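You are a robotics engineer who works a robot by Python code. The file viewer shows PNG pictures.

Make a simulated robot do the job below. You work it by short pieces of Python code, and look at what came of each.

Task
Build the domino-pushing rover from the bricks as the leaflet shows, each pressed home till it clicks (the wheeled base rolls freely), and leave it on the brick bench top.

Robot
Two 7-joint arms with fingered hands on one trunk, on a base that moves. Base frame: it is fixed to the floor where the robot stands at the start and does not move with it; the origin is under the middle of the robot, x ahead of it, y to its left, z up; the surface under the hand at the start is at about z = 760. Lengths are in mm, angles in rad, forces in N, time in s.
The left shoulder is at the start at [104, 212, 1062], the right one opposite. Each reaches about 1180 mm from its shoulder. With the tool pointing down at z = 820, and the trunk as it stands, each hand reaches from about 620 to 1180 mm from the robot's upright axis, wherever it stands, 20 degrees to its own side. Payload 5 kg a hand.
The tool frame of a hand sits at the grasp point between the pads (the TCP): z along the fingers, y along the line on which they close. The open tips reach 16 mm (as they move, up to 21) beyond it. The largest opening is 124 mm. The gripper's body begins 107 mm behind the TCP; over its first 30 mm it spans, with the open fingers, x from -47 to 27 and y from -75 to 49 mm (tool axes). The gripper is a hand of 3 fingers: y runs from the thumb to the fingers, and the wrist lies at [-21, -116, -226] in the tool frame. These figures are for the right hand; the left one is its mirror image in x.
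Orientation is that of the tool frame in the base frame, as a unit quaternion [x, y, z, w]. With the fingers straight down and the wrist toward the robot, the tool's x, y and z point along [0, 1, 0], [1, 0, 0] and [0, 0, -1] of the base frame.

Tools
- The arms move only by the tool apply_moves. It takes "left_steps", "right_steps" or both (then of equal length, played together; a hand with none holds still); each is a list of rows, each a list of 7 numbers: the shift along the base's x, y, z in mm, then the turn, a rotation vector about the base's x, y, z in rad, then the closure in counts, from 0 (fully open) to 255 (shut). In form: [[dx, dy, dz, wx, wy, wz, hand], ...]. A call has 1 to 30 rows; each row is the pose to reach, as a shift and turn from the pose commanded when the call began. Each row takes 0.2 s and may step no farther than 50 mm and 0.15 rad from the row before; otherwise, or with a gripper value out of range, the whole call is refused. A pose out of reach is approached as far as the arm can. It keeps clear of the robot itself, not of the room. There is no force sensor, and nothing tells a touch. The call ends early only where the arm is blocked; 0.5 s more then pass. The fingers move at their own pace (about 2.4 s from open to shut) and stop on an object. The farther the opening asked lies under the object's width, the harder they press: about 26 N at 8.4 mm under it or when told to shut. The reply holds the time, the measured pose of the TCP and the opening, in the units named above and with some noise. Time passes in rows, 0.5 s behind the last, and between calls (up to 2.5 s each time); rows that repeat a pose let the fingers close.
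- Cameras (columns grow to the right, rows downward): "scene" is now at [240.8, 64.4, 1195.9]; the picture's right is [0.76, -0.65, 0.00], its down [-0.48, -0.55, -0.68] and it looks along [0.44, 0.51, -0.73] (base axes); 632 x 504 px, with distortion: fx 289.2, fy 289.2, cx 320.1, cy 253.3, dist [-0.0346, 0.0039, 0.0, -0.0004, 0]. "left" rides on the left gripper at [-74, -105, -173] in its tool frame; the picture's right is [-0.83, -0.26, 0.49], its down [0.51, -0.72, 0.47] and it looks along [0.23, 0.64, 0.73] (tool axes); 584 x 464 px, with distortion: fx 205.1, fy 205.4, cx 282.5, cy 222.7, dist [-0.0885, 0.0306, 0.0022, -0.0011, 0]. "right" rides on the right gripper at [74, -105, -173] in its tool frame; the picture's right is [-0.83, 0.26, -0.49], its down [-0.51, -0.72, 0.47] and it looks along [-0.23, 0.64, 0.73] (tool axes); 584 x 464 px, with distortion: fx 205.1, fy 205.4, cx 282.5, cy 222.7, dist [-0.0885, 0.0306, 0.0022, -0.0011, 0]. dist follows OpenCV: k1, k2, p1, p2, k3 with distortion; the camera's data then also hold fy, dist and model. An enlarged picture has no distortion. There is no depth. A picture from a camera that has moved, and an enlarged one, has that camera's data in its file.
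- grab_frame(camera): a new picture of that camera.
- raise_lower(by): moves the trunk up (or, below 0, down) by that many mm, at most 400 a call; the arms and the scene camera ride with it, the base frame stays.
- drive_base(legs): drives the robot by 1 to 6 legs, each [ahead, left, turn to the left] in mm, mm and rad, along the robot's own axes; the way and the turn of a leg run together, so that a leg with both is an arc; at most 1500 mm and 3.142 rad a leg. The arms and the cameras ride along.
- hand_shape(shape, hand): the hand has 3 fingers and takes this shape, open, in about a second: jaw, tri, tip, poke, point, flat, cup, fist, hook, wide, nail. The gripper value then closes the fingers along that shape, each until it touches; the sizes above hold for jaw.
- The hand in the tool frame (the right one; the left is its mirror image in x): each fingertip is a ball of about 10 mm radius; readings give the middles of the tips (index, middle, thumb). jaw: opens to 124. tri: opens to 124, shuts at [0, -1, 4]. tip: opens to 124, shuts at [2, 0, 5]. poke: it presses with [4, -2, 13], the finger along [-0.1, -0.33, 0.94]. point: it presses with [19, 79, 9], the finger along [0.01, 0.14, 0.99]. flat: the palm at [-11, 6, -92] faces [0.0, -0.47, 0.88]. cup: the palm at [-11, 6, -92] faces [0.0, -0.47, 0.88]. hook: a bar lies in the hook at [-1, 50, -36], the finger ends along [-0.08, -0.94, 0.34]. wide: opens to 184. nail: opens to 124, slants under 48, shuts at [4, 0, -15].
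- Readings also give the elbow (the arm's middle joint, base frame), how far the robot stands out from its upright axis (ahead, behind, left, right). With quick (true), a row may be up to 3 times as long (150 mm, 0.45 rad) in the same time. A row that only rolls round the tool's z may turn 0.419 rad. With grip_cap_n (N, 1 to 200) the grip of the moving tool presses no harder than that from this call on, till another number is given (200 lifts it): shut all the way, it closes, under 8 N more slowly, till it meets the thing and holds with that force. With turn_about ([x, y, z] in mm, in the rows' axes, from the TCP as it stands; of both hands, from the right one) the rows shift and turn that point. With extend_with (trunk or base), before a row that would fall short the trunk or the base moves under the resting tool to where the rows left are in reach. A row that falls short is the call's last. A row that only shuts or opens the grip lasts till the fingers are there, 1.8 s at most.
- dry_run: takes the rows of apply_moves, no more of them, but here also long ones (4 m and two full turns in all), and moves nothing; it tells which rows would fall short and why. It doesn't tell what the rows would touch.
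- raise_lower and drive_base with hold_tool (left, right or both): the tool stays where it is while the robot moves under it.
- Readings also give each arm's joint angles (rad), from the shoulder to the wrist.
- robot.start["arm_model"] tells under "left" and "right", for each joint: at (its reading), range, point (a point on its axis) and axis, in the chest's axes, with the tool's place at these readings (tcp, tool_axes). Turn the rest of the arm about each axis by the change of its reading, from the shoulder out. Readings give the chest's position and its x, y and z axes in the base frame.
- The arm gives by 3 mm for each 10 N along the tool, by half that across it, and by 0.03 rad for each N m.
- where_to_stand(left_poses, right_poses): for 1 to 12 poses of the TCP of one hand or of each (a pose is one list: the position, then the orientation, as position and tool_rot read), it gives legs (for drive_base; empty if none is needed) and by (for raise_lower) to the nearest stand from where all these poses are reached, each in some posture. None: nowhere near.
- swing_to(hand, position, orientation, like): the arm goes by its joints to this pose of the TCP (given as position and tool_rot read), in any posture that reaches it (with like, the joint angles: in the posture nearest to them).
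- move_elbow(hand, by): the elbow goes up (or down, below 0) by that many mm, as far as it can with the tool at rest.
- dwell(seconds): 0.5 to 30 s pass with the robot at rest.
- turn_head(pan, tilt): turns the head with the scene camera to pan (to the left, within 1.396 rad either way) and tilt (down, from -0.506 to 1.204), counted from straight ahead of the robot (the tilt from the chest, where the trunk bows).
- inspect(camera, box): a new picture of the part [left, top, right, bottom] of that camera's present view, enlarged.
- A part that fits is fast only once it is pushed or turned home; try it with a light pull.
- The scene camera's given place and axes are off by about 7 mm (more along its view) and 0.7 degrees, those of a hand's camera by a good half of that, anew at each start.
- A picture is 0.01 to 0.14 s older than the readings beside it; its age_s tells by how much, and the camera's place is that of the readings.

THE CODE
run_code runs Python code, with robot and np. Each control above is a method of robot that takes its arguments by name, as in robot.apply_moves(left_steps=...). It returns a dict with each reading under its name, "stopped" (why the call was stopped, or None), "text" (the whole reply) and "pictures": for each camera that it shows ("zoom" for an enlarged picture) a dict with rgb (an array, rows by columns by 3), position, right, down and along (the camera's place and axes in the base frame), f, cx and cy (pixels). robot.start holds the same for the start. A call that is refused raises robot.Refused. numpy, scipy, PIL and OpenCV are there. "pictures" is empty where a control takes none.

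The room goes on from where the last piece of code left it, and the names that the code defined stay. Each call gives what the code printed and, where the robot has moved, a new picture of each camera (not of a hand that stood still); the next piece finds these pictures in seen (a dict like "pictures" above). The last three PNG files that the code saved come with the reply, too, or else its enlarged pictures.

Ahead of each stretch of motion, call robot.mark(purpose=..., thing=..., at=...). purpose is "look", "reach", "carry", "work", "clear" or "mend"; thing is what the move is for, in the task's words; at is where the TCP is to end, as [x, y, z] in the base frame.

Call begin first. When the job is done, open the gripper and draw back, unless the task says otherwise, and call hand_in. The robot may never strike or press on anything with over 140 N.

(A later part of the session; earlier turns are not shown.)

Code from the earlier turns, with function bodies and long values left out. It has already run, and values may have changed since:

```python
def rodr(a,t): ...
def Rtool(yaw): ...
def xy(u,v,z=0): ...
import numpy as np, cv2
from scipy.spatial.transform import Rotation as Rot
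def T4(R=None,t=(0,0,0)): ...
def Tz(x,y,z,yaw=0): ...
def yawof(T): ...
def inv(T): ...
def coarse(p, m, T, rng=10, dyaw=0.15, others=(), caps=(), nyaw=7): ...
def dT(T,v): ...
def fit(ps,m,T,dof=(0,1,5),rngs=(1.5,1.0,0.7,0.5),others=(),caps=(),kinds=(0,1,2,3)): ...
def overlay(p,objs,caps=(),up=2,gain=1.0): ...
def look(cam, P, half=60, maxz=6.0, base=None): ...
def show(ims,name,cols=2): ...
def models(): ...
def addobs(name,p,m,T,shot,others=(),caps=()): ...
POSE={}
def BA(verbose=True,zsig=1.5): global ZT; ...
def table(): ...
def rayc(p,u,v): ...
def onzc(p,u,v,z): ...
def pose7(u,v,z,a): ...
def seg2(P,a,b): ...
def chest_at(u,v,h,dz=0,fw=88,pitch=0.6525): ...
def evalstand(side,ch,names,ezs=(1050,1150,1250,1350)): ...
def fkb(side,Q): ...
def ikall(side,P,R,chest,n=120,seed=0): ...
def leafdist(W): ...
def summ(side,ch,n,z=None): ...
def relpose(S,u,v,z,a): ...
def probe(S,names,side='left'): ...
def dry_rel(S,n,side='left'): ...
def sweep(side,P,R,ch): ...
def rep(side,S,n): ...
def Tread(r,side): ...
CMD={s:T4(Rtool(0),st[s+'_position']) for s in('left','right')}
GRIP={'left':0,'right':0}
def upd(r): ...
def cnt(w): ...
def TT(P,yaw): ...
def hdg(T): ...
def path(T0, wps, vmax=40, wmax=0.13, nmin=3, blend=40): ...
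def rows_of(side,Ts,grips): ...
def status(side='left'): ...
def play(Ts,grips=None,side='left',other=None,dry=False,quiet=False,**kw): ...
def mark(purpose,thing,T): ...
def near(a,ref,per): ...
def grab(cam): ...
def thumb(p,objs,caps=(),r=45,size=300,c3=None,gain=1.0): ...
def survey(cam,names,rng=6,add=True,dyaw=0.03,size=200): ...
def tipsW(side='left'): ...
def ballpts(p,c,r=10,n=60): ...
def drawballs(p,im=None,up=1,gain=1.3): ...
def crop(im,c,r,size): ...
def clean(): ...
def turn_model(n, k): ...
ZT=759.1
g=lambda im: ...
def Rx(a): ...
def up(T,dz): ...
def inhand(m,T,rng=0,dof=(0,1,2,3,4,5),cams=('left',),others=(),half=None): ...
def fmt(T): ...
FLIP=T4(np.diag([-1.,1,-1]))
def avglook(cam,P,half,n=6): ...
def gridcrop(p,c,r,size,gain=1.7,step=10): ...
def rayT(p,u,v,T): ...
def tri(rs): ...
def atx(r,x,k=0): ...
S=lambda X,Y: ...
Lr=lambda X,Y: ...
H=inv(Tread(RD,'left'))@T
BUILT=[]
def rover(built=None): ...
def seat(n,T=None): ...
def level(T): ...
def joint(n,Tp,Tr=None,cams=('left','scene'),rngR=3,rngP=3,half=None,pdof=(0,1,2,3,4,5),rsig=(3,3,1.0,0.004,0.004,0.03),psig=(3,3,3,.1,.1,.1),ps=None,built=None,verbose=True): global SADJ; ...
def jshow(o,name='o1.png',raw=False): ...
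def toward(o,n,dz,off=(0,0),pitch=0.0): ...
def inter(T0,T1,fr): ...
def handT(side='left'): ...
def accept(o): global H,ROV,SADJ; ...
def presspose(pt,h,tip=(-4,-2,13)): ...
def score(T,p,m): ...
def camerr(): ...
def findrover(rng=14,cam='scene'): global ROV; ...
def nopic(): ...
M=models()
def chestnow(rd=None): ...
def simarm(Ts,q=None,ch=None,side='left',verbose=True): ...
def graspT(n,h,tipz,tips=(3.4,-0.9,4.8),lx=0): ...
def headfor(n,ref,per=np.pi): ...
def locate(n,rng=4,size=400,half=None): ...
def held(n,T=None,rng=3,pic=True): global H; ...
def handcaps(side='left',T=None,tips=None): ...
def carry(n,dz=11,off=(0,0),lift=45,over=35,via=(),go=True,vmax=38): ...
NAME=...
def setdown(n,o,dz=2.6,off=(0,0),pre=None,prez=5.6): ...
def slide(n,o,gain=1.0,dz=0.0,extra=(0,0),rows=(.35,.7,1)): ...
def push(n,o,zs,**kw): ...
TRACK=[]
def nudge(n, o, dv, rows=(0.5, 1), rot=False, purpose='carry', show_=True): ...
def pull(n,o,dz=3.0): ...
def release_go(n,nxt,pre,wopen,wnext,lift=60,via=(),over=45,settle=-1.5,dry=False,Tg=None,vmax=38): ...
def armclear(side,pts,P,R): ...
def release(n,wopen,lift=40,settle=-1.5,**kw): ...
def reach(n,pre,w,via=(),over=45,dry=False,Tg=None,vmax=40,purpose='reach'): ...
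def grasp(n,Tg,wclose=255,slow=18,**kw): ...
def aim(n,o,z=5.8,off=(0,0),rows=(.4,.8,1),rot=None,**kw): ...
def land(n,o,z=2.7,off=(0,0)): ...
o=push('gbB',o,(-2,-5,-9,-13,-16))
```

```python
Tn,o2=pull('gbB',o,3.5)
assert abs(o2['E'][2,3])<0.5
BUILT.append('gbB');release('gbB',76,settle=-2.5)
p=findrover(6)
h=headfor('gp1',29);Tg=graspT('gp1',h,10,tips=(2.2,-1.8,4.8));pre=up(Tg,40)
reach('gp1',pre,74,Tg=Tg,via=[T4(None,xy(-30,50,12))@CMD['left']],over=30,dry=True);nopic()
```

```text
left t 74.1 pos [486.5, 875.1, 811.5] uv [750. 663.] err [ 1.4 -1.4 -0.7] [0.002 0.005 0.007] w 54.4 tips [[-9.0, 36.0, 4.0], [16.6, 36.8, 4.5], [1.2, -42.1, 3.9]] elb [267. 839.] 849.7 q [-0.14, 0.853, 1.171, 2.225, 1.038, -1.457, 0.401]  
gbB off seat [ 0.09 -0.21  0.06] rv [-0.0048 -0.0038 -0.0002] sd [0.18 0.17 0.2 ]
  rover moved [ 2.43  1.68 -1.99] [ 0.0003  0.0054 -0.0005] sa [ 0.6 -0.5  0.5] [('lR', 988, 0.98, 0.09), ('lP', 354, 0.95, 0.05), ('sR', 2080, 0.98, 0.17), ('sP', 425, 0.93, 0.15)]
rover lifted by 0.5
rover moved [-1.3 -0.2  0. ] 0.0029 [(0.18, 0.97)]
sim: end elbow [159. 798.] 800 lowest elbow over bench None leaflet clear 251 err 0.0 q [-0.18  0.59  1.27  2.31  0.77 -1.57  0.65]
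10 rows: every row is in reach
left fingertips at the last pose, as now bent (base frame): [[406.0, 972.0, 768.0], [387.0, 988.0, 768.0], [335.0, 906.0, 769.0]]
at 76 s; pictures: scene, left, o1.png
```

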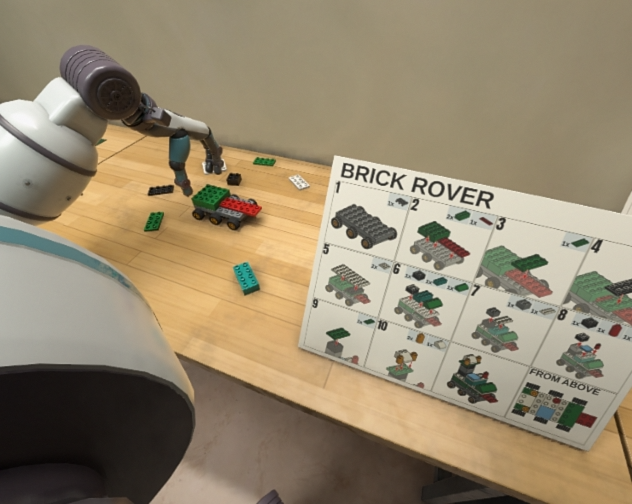

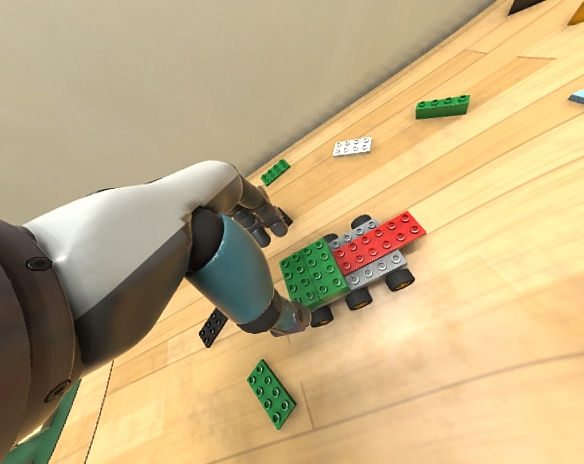

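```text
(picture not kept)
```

```python
reach('gp1',pre,72,Tg=Tg,via=[T4(None,xy(-30,50,12))@CMD['left']],over=30)
locate('gp1')
```

```text
sim: end elbow [159. 798.] 800 lowest elbow over bench None leaflet clear 251 err 0.0 q [-0.18  0.59  1.27  2.31  0.77 -1.57  0.65]
left t 77.8 pos [366.0, 941.5, 813.1] uv [659. 766.] err [-1.1 -1.1 -0.7] [ 0.001  0.002 -0.   ] w 73.0 tips [[-7.8, 46.0, 4.8], [16.8, 46.0, 5.5], [-1.0, -47.1, 4.0]] elb [175. 812.] 812.7 q [-0.185, 0.642, 1.344, 2.321, 0.836, -1.642, 0.66]  
gp1 shift [1.4 0.7] 0.001 [(0.11, 0.97)] free z 1.4
at 78 s; pictures: scene, left, o1.png
```

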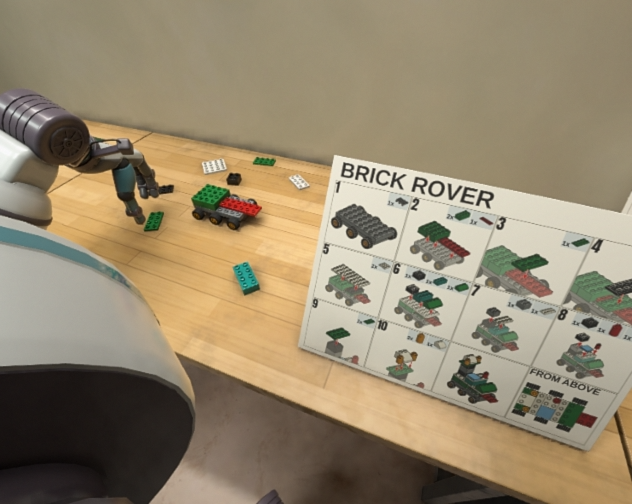

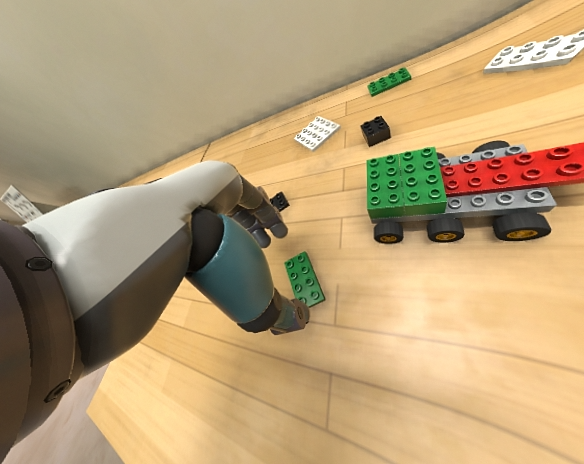

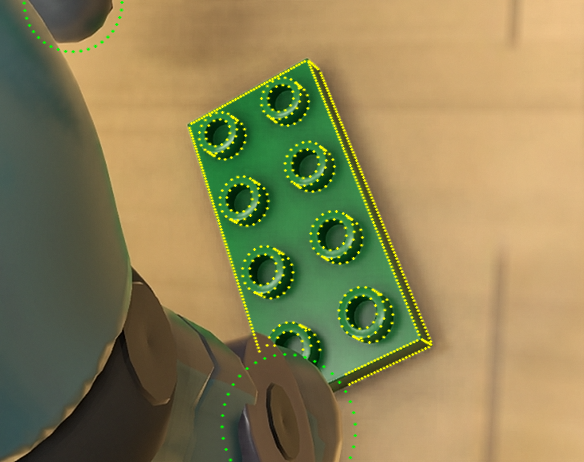

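```python
h=headfor('gp1',29);Tg=graspT('gp1',h,10,tips=(3.6,-1.2,4.8));Tg[2,3]=773.0;Tg=Tg@Rx(0.012)
mark('reach',NAME['gp1'],Tg)
r=play(path(CMD['left'],[up(Tg,12),Tg],vmax=16,blend=8));camerr()
tw=tipsW();print(tw)
b=look('scene',tw.mean(0),50);a=look('left',POSE['gp1'][:3,3],52);show([a['rgb'],g(b['rgb']*.8)],'o1.png')
```

```text
left t 79.3 pos [368.9, 942.0, 775.9] uv [662. 765.] err [-0.2  0.1  2.9] [ 0.012 -0.007 -0.001] w 73.2 tips [[-7.8, 46.0, 4.8], [16.8, 46.0, 5.5], [-1.0, -47.1, 4.0]] elb [160. 801.] 804.3 q [-0.182, 0.599, 1.265, 2.313, 0.77, -1.573, 0.656]  
cam-based err [-1.53  0.12  3.05]
[[405.38816562 971.08211125 771.13296996]
 [387.05910811 987.49218619 770.49650222]
 [338.22441681 906.25143483 771.84306961]]
at 79 s; pictures: scene, left, o1.png
```

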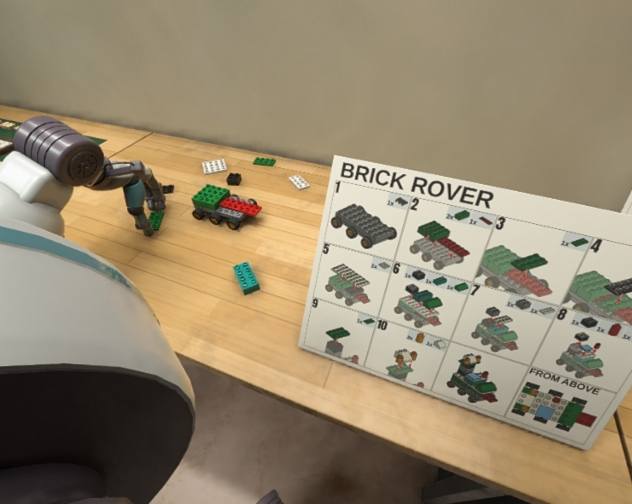

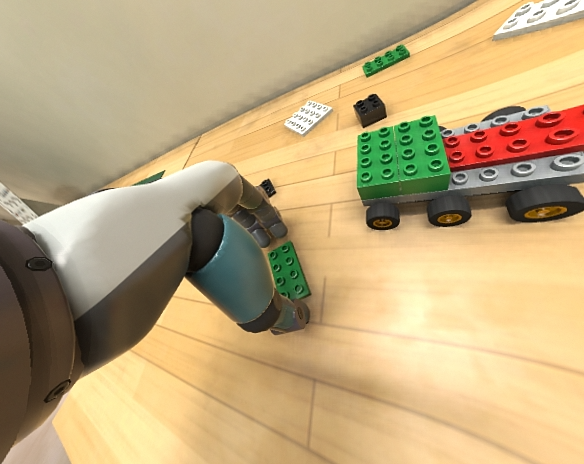

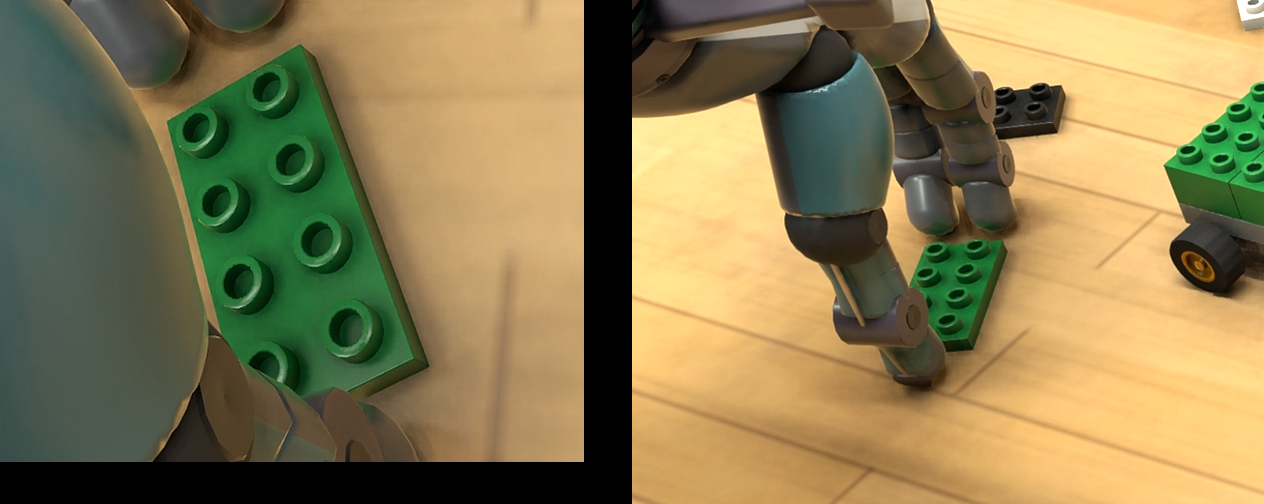

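```python
r=play([CMD['left']],255,grip_cap_n=12)
T=held('gp1',pic=False)
mark('carry',NAME['gp1'],up(CMD['left'],20))
r=play([up(CMD['left'],z) for z in(2,5,11,20)])
T=held('gp1',handT()@H,rng=4)
```

```text
left t 80.0 pos [369.2, 941.8, 775.9] uv [662. 765.] err [ 0.1 -0.1  2.9] [ 0.008 -0.005 -0.001] w 66.2 tips [[-7.8, 46.0, 4.8], [15.8, 37.9, 4.5], [-0.2, -43.9, 3.9]] elb [160. 799.] 798.8 q [-0.182, 0.6, 1.265, 2.313, 0.773, -1.574, 0.656]  
gp1 world [364.27 941.46 759.63] rv [ 3.000e-04 -1.100e-03 -7.298e-01] in hand [ 2.29 -2.68 16.07] rv [-0.0023 -0.0032 -0.0011] [(0.05, 0.99)]
left t 81.3 pos [368.8, 941.6, 792.0] uv [662. 765.] err [-0.3 -0.3 -1. ] [ 0.002  0.003 -0.003] w 47.3 tips [[-8.5, 37.0, 5.2], [15.4, 28.8, 5.0], [-1.2, -34.1, 2.8]] elb [168. 807.] 811.1 q [-0.194, 0.63, 1.306, 2.314, 0.813, -1.609, 0.667]  
gp1 world [367.03 937.85 778.06] rv [-0.0065  0.0184 -0.6838] in hand [-2.58 -2.8  15.35] rv [-0.0003  0.0072 -0.0479] [(0.05, 0.49)]
at 82 s; pictures: scene, left, o1.png
```

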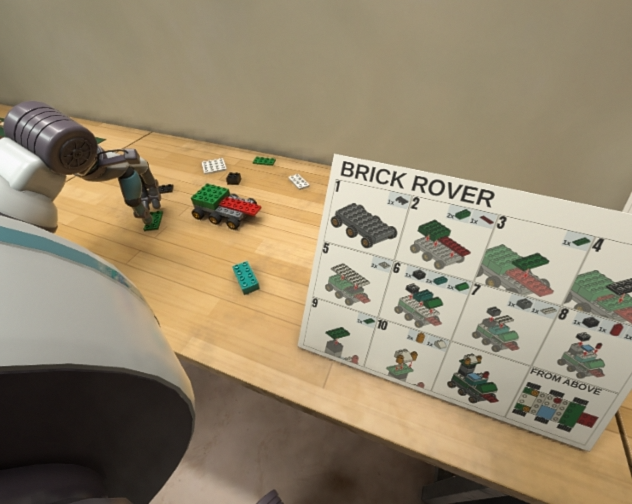

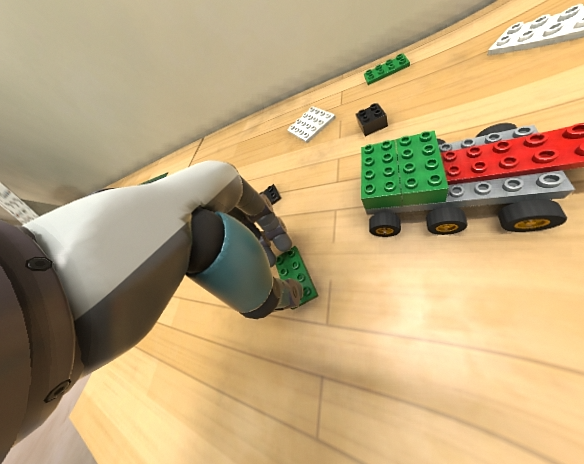

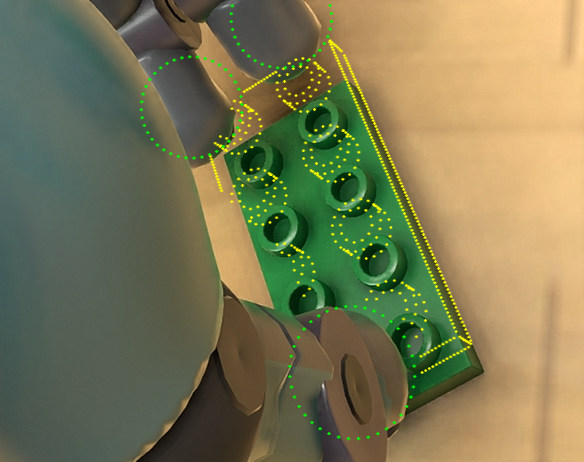

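```python
Tg2=up(Tg,2.4)
mark('mend',NAME['gp1'],Tg2)
C=CMD['left'];r=play([C,up(Tg2,13),up(Tg2,6),up(Tg2,2),Tg2],cnt(70));camerr()
print(tipsW()[:,2])
r=play([Tg2]*4,255,grip_cap_n=12);print(tipsW()[:,2])
T=held('gp1')
```

```text
left t 84.2 pos [367.6, 942.0, 777.3] uv [661. 765.] err [-1.5  0.1  1.9] [ 0.007 -0.001 -0.003] w 68.1 tips [[-8.7, 43.8, 4.8], [16.3, 45.3, 5.0], [-0.1, -45.5, 4.0]] elb [162. 807.] 808.4 q [-0.192, 0.609, 1.274, 2.311, 0.785, -1.578, 0.661]  
cam-based err [-0.81  1.04  1.09]
[772.20626576 772.1016941  773.56726635]
left t 86.0 pos [367.7, 942.0, 777.5] uv [661. 765.] err [-1.4  0.1  2.1] [ 0.007 -0.001 -0.003] w 53.9 tips [[-9.6, 36.7, 5.6], [15.9, 35.8, 4.8], [-0.7, -37.8, 3.2]] elb [162. 807.] 808.4 q [-0.192, 0.609, 1.274, 2.311, 0.785, -1.578, 0.661]  
[771.64428789 772.55588921 774.51946103]
gp1 world [366.13 942.69 760.13] rv [-0.0044  0.0013 -0.6773] in hand [ 1.53 -1.59 16.63] rv [-0.0032 -0.0052 -0.0549] [(0.05, 0.98)]
at 86 s; pictures: scene, left, o1.png
```

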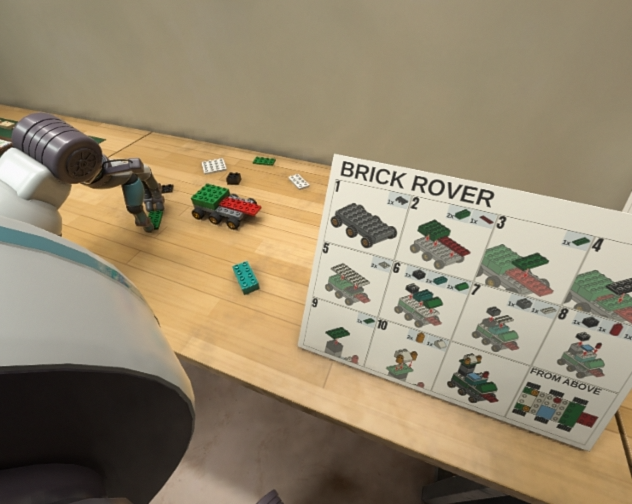

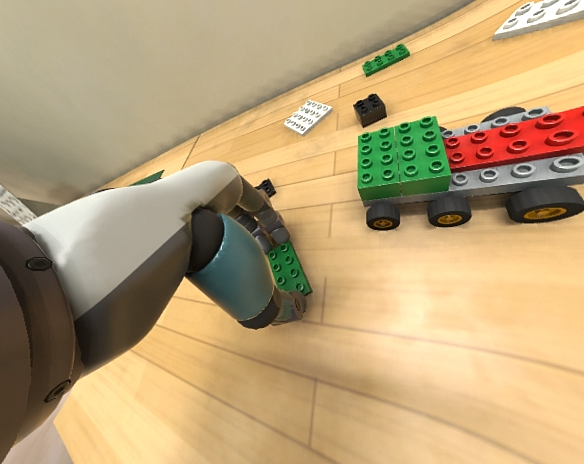

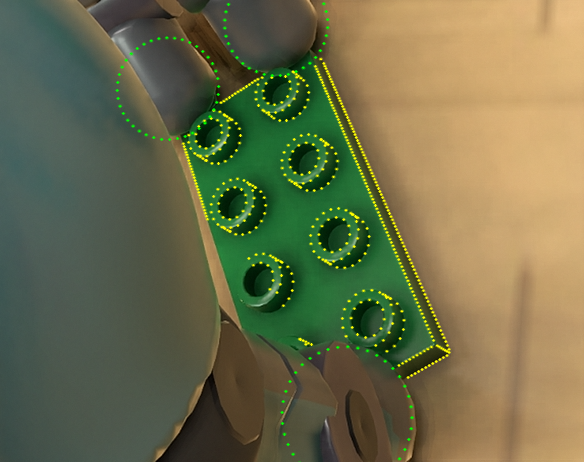

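```python
POSE['gp1']=Tz(T[0,3],T[1,3],ZT,yawof(T))
h=headfor('gp1',29);Tg=graspT('gp1',h,10,tips=(4.2,-1.5,4.8));Tg[:2,3]+=[1.0,-0.5];Tg[2,3]=773.2;Tg=Tg@Rx(0.0)
mark('mend',NAME['gp1'],Tg)
C=CMD['left'];Tm_=Tg.copy();Tm_[2,3]=C[2,3]
r=play([C,Tm_,up(Tg,1),Tg],cnt(63));print(tipsW()[:,2])
r=play([Tg]*5,255,grip_cap_n=18);print(tipsW()[:,2])
T=held('gp1')
```

```text
left t 88.1 pos [370.7, 940.3, 775.4] uv [663. 763.] err [-0.6 -0.4  2.2] [ 0.003 -0.003  0.   ] w 64.6 tips [[-9.0, 43.9, 4.9], [16.5, 40.9, 5.3], [0.8, -43.3, 3.0]] elb [167. 801.] 801.9 q [-0.18, 0.613, 1.255, 2.321, 0.742, -1.599, 0.721]  
[770.69991576 770.27236838 772.20740427]
left t 89.6 pos [371.2, 940.2, 775.9] uv [663. 763.] err [-0.1 -0.5  2.7] [ 0.006 -0.006  0.   ] w 55.1 tips [[-8.0, 36.7, 4.2], [16.8, 37.1, 5.0], [-0.1, -39.5, 3.3]] elb [165. 802.] 801.6 q [-0.18, 0.611, 1.255, 2.323, 0.74, -1.595, 0.721]  
[772.03486818 771.21075996 772.24962196]
gp1 world [364.21 942.78 760.94] rv [-0.0027  0.0022 -0.6804] in hand [ 4.86 -2.59 16.29] rv [0.0079 0.0005 0.0014] [(0.05, 0.98)]
at 90 s; pictures: scene, left, o1.png
```

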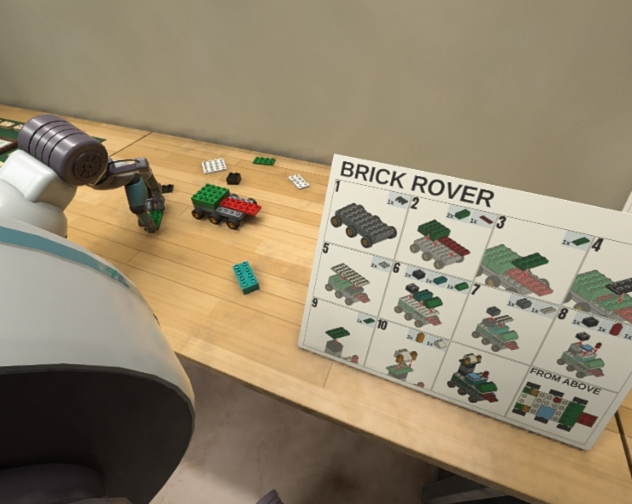

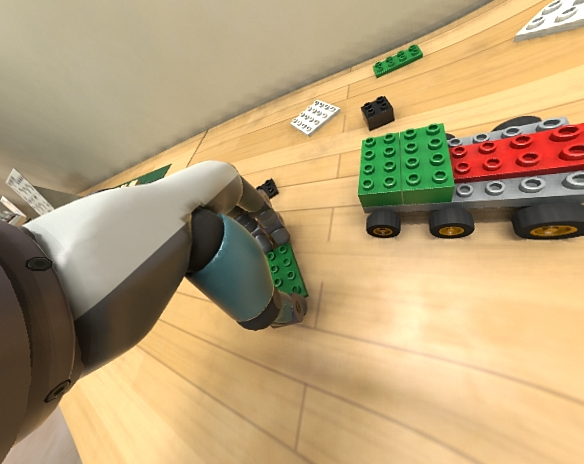

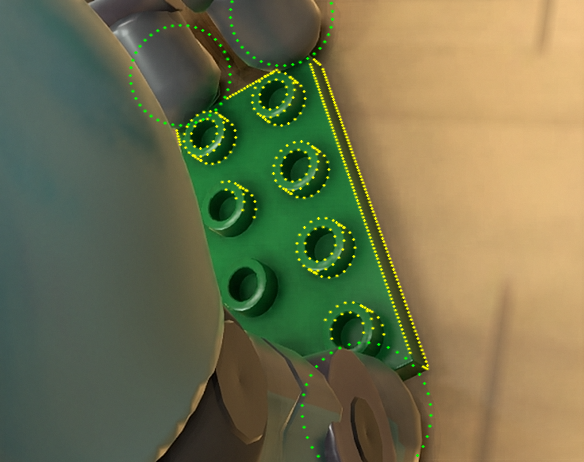

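```python
mark('carry',NAME['gp1'],up(CMD['left'],16))
r=play([up(CMD['left'],z) for z in(2,5,10,16)])
T=held('gp1',handT()@H,rng=4)
```

```text
left t 90.9 pos [372.9, 941.0, 790.2] uv [665. 763.] err [1.6 0.3 1. ] [0. 0. 0.] w 40.0 tips [[-8.2, 27.6, 4.9], [16.2, 30.3, 4.4], [-0.4, -30.3, 2.8]] elb [174. 811.] 806.0 q [-0.178, 0.634, 1.281, 2.325, 0.766, -1.628, 0.724]  
gp1 world [366.97 937.68 775.06] rv [ 0.0095  0.0153 -0.6514] in hand [ 1.22 -6.06 14.39] rv [-0.0052  0.016  -0.0254] [(0.05, 0.61)]
at 92 s; pictures: scene, left, o1.png
```

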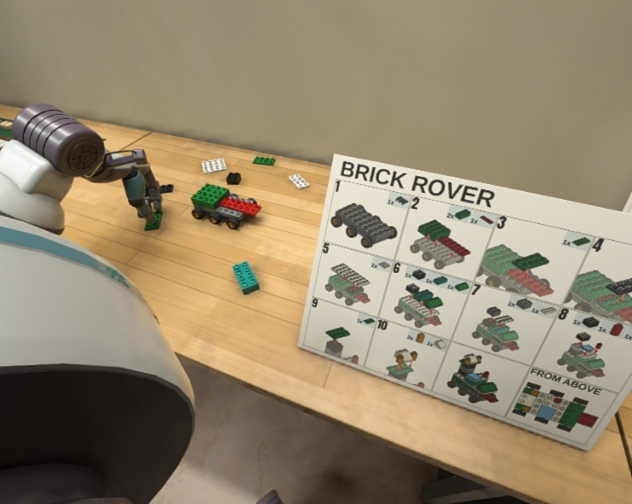

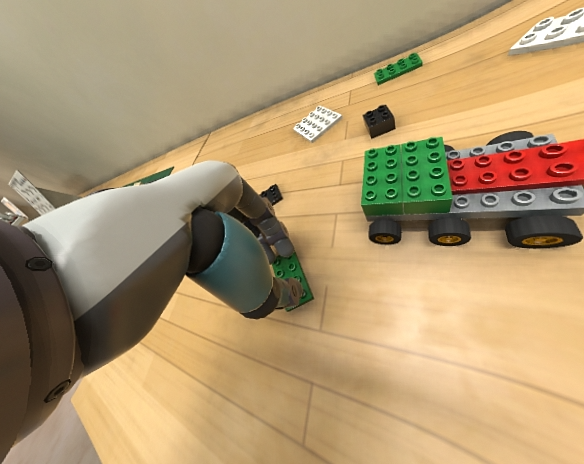

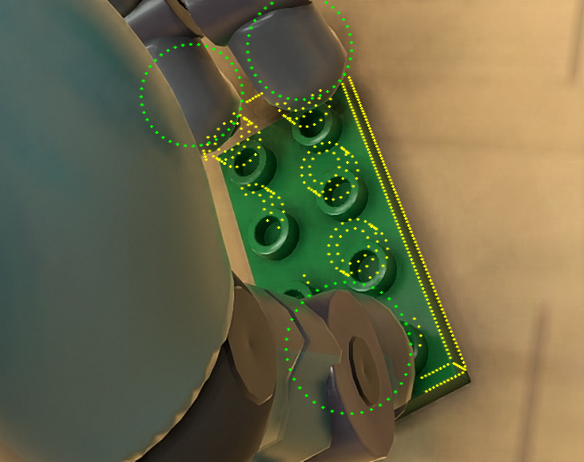

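```python
mark('mend',NAME['gp1'],CMD['left'])
r=robot.hand_shape(shape='nail',hand='left');upd(r);GRIP['left']=0
r=play([CMD['left']],cnt(68),grip_cap_n=200)
tw=tipsW();b=look('scene',(tw[0]+tw[2])/2,55);a=look('left',(tw[0]+tw[2])/2,60);show([drawballs(a),drawballs(b)],'o1.png')
```

```text
left t 94.0 pos [372.9, 941.1, 790.0] uv [665. 763.] err [1.6 0.4 0.8] [0.001 0.002 0.   ] w 70.3 tips [[0.1, 43.0, 3.4], [13.4, -5.2, -57.1], [0.1, -43.6, 2.2]] elb [178. 808.] 808.9 q [-0.178, 0.634, 1.281, 2.323, 0.764, -1.628, 0.724]
at 94 s; pictures: scene, left, o1.png
```

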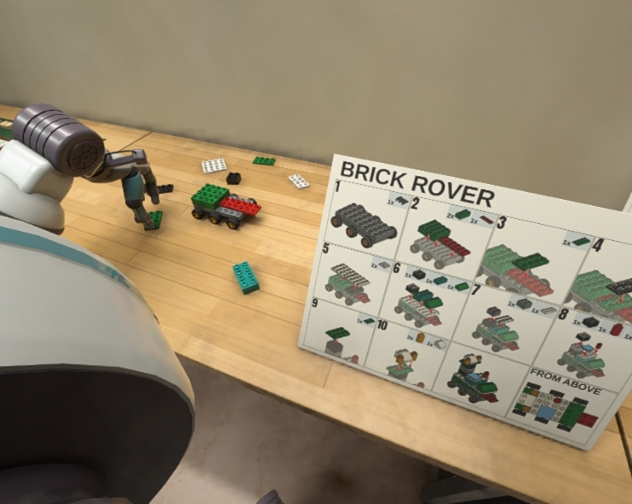

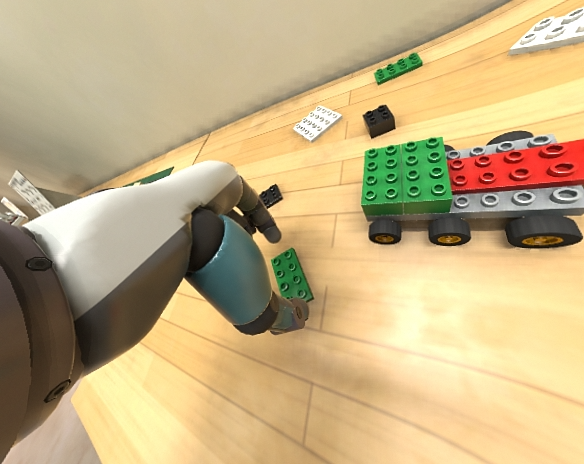

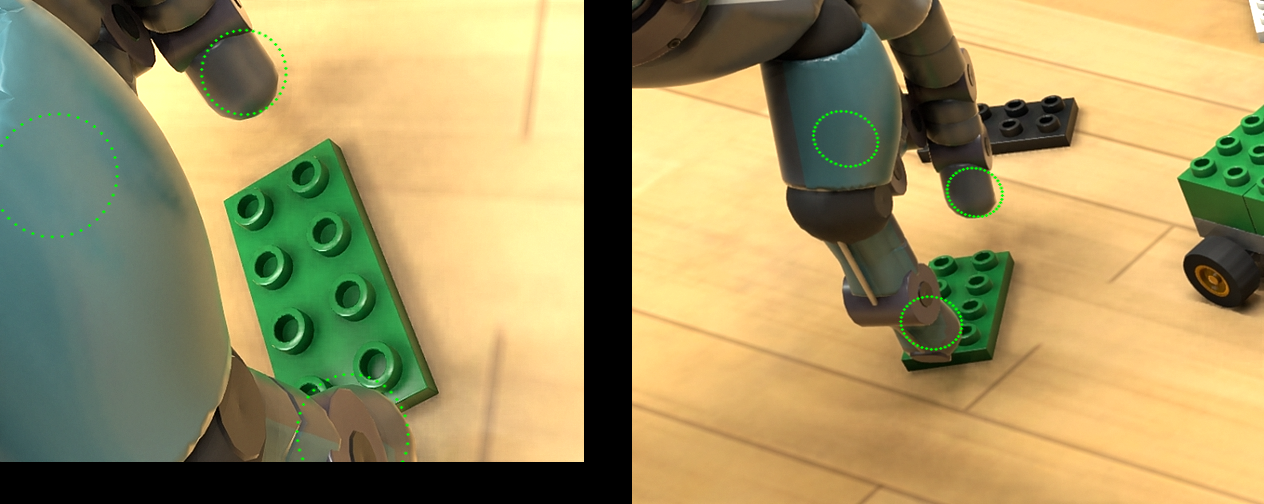

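```python
r=play([CMD['left']],cnt(55))
tw=tipsW();b=look('scene',(tw[0]+tw[2])/2,55);a=look('left',(tw[0]+tw[2])/2,60);show([drawballs(a),drawballs(b)],'o1.png')
```

```text
left t 95.0 pos [372.9, 941.1, 790.0] uv [665. 763.] err [1.6 0.4 0.8] [0.001 0.002 0.   ] w 55.2 tips [[-1.7, 36.0, -8.6], [13.6, -3.4, -57.1], [-0.8, -37.7, -9.3]] elb [178. 808.] 808.9 q [-0.178, 0.634, 1.281, 2.323, 0.766, -1.628, 0.724]
at 95 s; pictures: scene, left, o1.png
```

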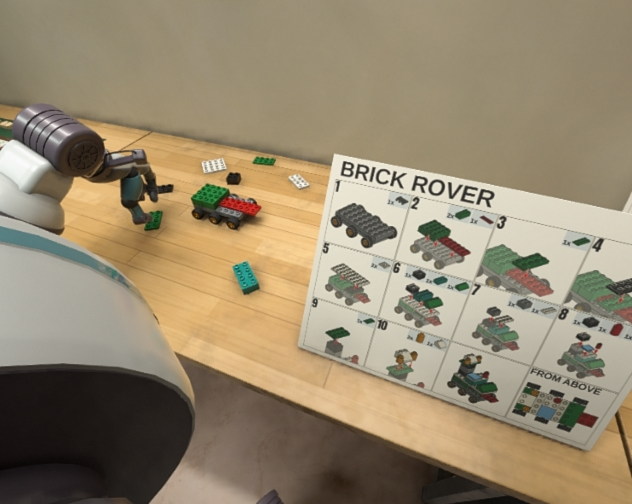

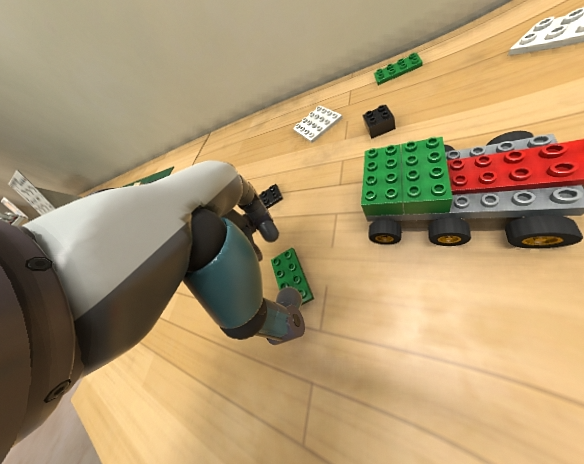

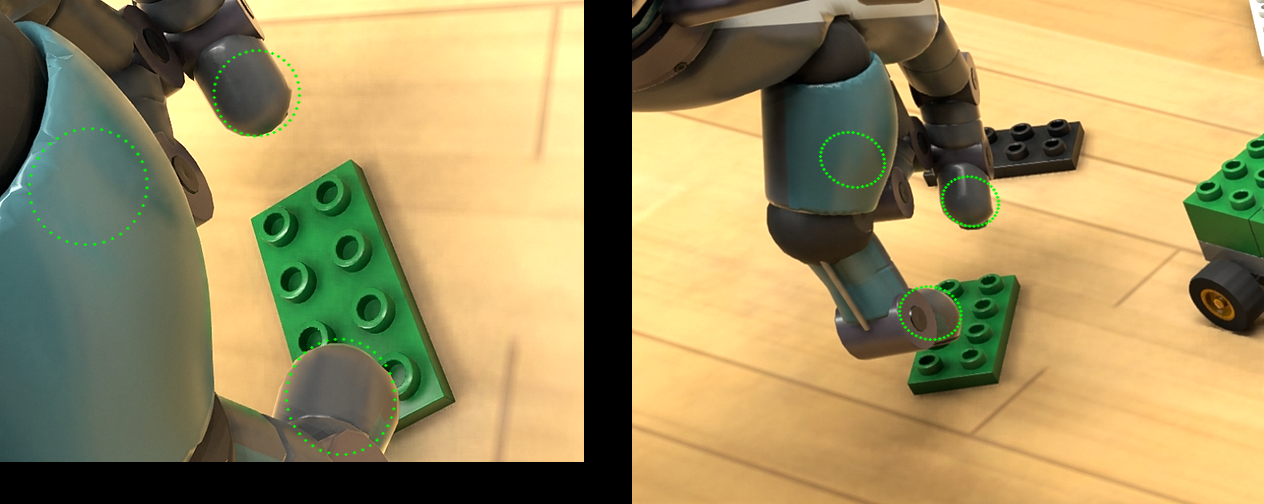

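```python
ZT=760.0
for n in POSE:
    if n!='base':POSE[n][2,3]=ZT
locate('gp1',5)
def nailT(n,h,zt=5.2,x=0.0,y=-1.2,tilt=-0.025):
    R=Rtool(h)@rodr([1,0,0],tilt);P=POSE[n][:3,3].copy();P[2]=ZT;return T4(R,P-R@np.array([x,y,zt]))
h=headfor('gp1',29);Tg=nailT('gp1',h,6.0,x=0.3)
mark('mend',NAME['gp1'],Tg)
r=play(path(CMD['left'],[up(Tg,10),Tg],vmax=10,blend=6),cnt(58.5));print(tipsW()[:,2])
T=held('gp1')
```

```text
gp1 shift [-0.9 -0.1] 0.028 [(0.04, 0.98)] free z -0.2
left t 96.4 pos [366.0, 943.8, 765.8] uv [660. 768.] err [-0.1  0.5 -0.2] [-0.002  0.005  0.004] w 58.6 tips [[-1.6, 39.3, -6.5], [13.6, -3.4, -57.1], [-1.8, -40.4, -8.0]] elb [156. 794.] 796.1 q [-0.18, 0.585, 1.239, 2.332, 0.696, -1.583, 0.738]  
[773.09008703 822.85396844 772.9759591 ]
gp1 world [364.24 942.74 760.67] rv [ 1.000e-04  5.400e-03 -6.486e-01] in hand [-1.24 -0.87  6.43] rv [0.0228 0.0015 0.0045] [(0.05, 0.99)]
at 96 s; pictures: scene, left, o1.png
```

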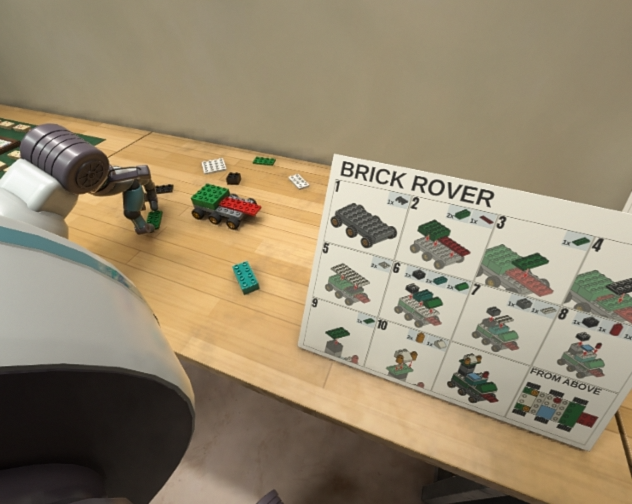

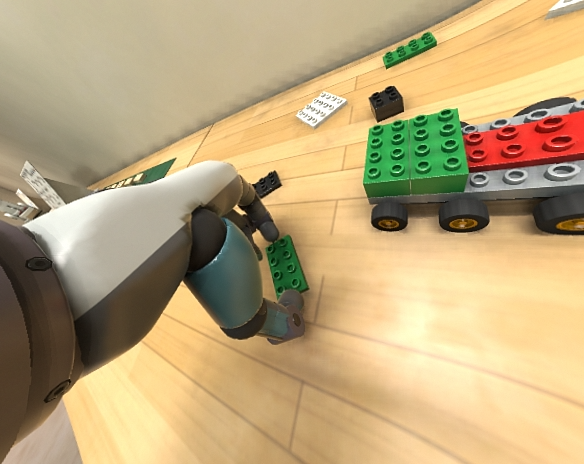

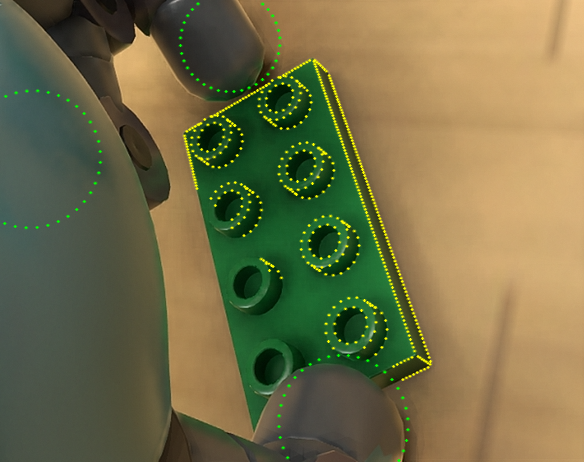

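```python
C=CMD['left'];r=play([up(C,-.5),up(C,-1.2),up(C,-1.5)]+[up(C,-1.5)]*3,255,grip_cap_n=6);print(tipsW()[:,2])
T=held('gp1',pic=False)
tw=tipsW();b=look('scene',(tw[0]+tw[2])/2,45);a=look('left',T[:3,3],52);show([a['rgb'],g(b['rgb']*.8)],'o1.png')
```

```text
left t 98.6 pos [366.3, 943.1, 765.1] uv [660. 767.] err [ 0.2 -0.2  0.6] [0.001 0.002 0.004] w 23.6 tips [[-5.3, 21.6, -13.2], [13.3, -5.1, -56.2], [-2.3, -21.1, -16.3]] elb [154. 797.] 795.3 q [-0.178, 0.585, 1.234, 2.33, 0.693, -1.581, 0.74]  
[778.8186504  821.18252657 780.87005021]
gp1 world [367.95 942.68 761.01] rv [-0.0356  0.0391 -0.723 ] in hand [-1.64  0.26  4.94] rv [0.0658 0.0237 0.0761] [(0.02, 0.7)]
at 99 s; pictures: scene, left, o1.png
```

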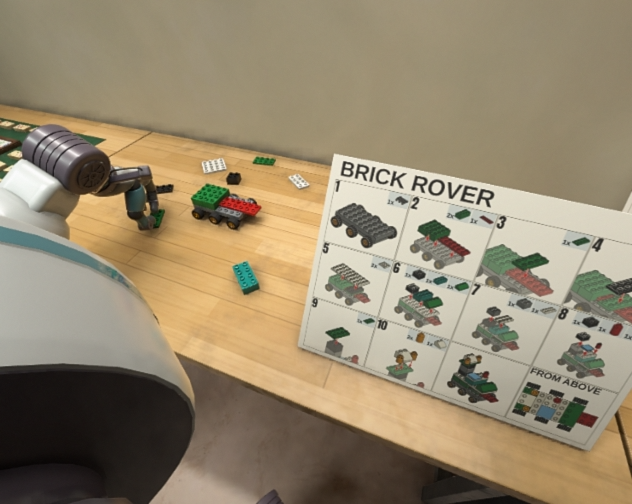

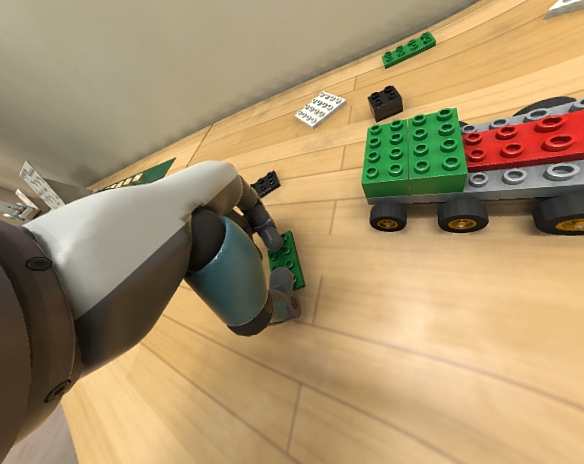

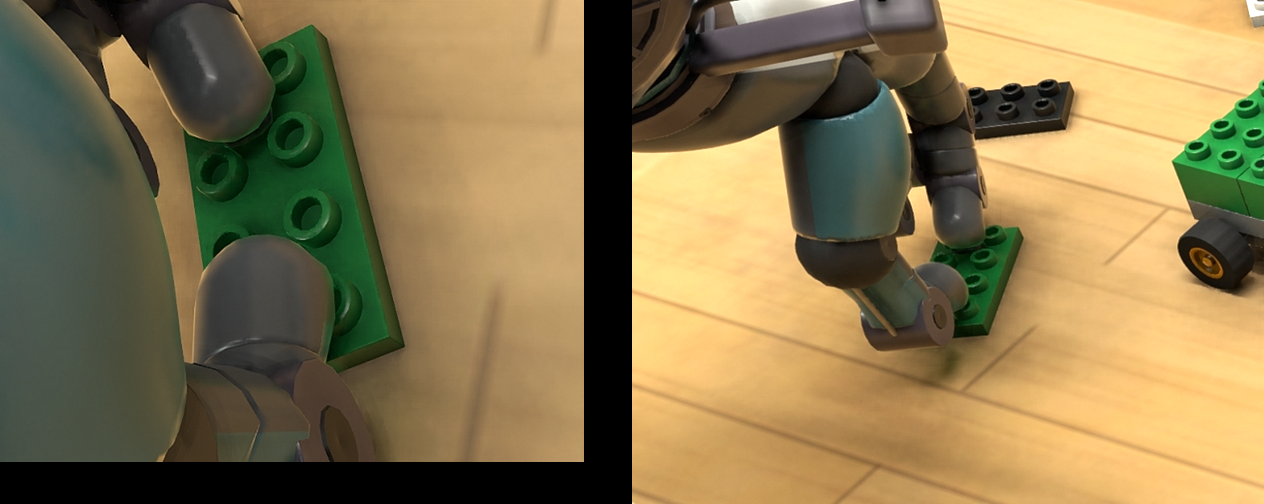

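```python
caps=handcaps();m=M['gp1'];pa=look('left',T[:3,3],52);pb=look('scene',T[:3,3],45);best=[]
for dz in(0,3,6,9,12):
    T0=Tz(*POSE['gp1'][:2,3],ZT+dz,yawof(POSE['gp1'])-0.08);T1,s=coarse(pa,m,T0,12,0.15,caps=caps);T1,cs,e=fit([pa],m,T1,dof=(0,1,2,3,4,5),caps=caps,rngs=(2,1.5,1,.7,.5));best.append((e[0][1],T1));print(dz,round(s,2),fmt(T1),e)
T1=max(best,key=lambda x:x[0])[1];T2,cs,e=fit([pa,pb],m,T1,dof=(0,1,2,3,4,5),caps=caps);print(fmt(T2),e,'in hand',fmt(inv(handT())@T1@FLIP))
show([overlay(pa,[(m,T1)],caps,up=1),overlay(pb,[(m,T1)],caps,up=1,gain=1.3)],'o1.png')
```

```text
0 3.04 [370.38 945.47 760.67] rv [ 0.0064  0.0078 -0.7404] [(0.05, 0.99)]
3 3.1 [370.38 945.47 760.67] rv [ 0.0065  0.0078 -0.7404] [(0.05, 0.99)]
6 2.87 [370.38 945.48 760.66] rv [ 0.0065  0.0078 -0.7404] [(0.05, 0.99)]
9 2.72 [370.38 945.48 760.66] rv [ 0.0065  0.0078 -0.7404] [(0.05, 0.99)]
12 2.53 [370.25 946.03 759.58] rv [ 0.065  -0.0029 -0.7604] [(0.05, 0.86)]
[370.54 946.37 759.56] rv [ 0.0216  0.0108 -0.745 ] [(0.06, 0.98), (0.19, 0.9)] in hand [-1.9   3.94  5.37] rv [0.017  0.0076 0.0932]
at 99 s; pictures: o1.png
```

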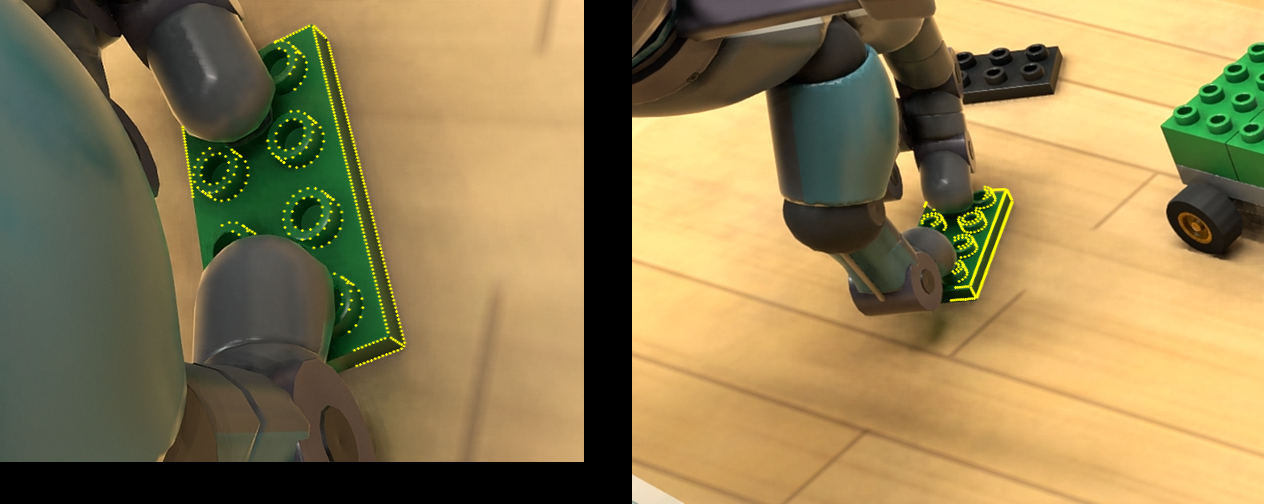

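```python
POSE['gp1']=Tz(T1[0,3],T1[1,3],ZT,yawof(T1))
h=headfor('gp1',29);Tg=nailT('gp1',h,3.0,x=0.0,y=-0.8,tilt=0.0)
mark('mend',NAME['gp1'],Tg)
C=CMD['left'];A=up(Tg,14)
r=play([up(C,5),up(C,10)]+inter(up(C,10),A,[.4,.8,1])+[up(Tg,z) for z in(9,4,1.5,0)],[255]+[cnt(58)]*8);print(tipsW()[:,2]);camerr()
T=held('gp1',pic=False)
tw=tipsW();b=look('scene',(tw[0]+tw[2])/2,45);a=look('left',T[:3,3],52);show([a['rgb'],g(b['rgb']*.8)],'o1.png')
```

```text
left t 100.9 pos [370.2, 946.1, 765.0] uv [665. 768.] err [-0.7  0.   2. ] [0.    0.    0.002] w 57.5 tips [[-1.7, 37.8, -6.6], [13.3, -5.1, -56.2], [-1.2, -40.6, -8.3]] elb [159. 799.] 799.1 q [-0.183, 0.593, 1.253, 2.297, 0.768, -1.545, 0.646]  
[771.6 821.2 773.3]
cam-based err [-0.98  0.17  3.13]
gp1 world [370.22 944.58 761.37] rv [-0.0028  0.0061 -0.7371] in hand [-1.32 -1.03  4.77] rv [ 0.0025  0.0051 -0.0004] [(0.05, 0.99)]
at 101 s; pictures: scene, left, o1.png
```

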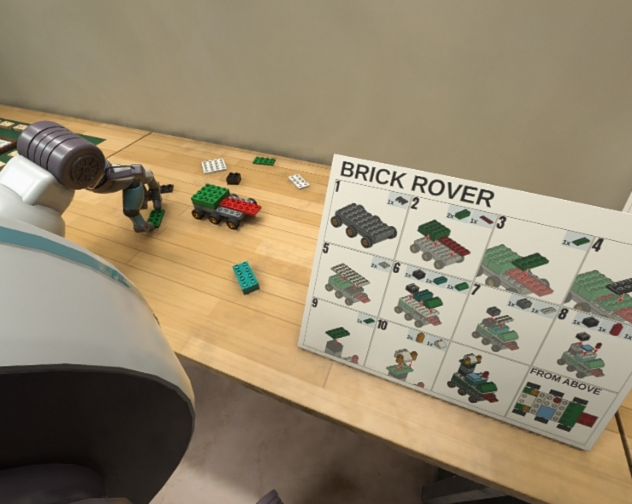

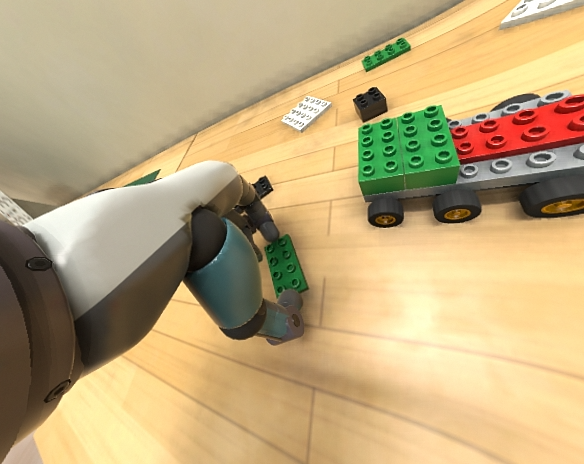

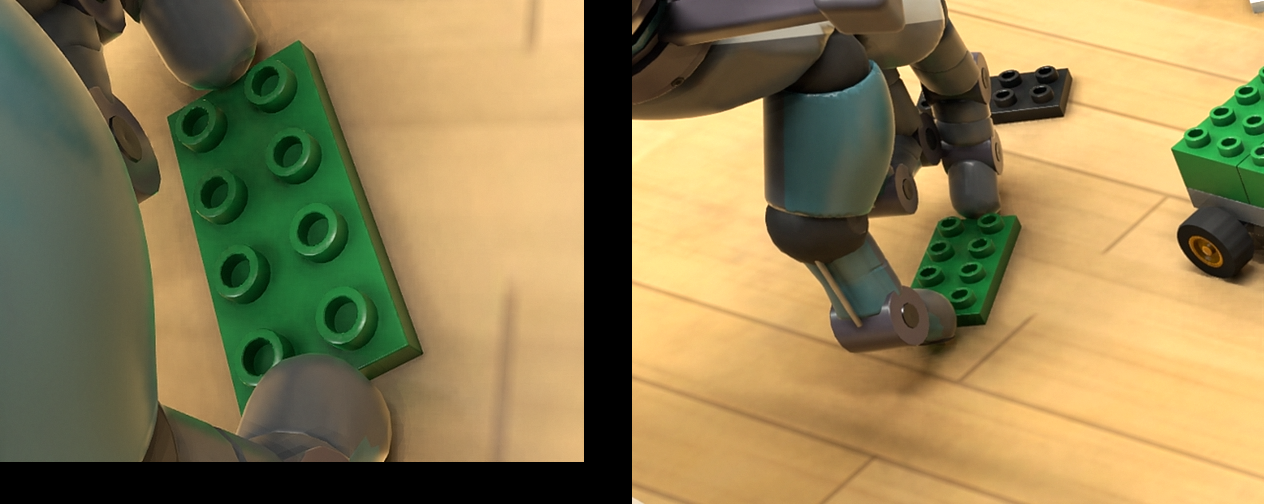

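```python
C=CMD['left'];r=play([C]*4,255,grip_cap_n=6);print(tipsW()[:,2]);camerr()
T=held('gp1',pic=False,rng=5)
tw=tipsW();b=look('scene',(tw[0]+tw[2])/2,45);a=look('left',T[:3,3],52);show([a['rgb'],g(b['rgb']*.8)],'o1.png')
```

```text
left t 102.2 pos [370.1, 946.4, 763.8] uv [665. 769.] err [-0.8  0.3  0.8] [0.    0.    0.004] w 55.6 tips [[-2.2, 36.7, -6.4], [12.4, -4.7, -65.9], [-2.5, -36.9, -12.5]] elb [158. 798.] 799.7 q [-0.183, 0.592, 1.251, 2.297, 0.766, -1.541, 0.646]  
[770.2 829.7 776.3]
cam-based err [-1.32 -0.58  1.13]
gp1 world [369.98 944.29 760.04] rv [-0.0018  0.0036 -0.7483] in hand [-1.08 -0.62  4.08] rv [0.0022 0.0053 0.0115] [(0.05, 0.98)]
at 102 s; pictures: scene, o1.png
```

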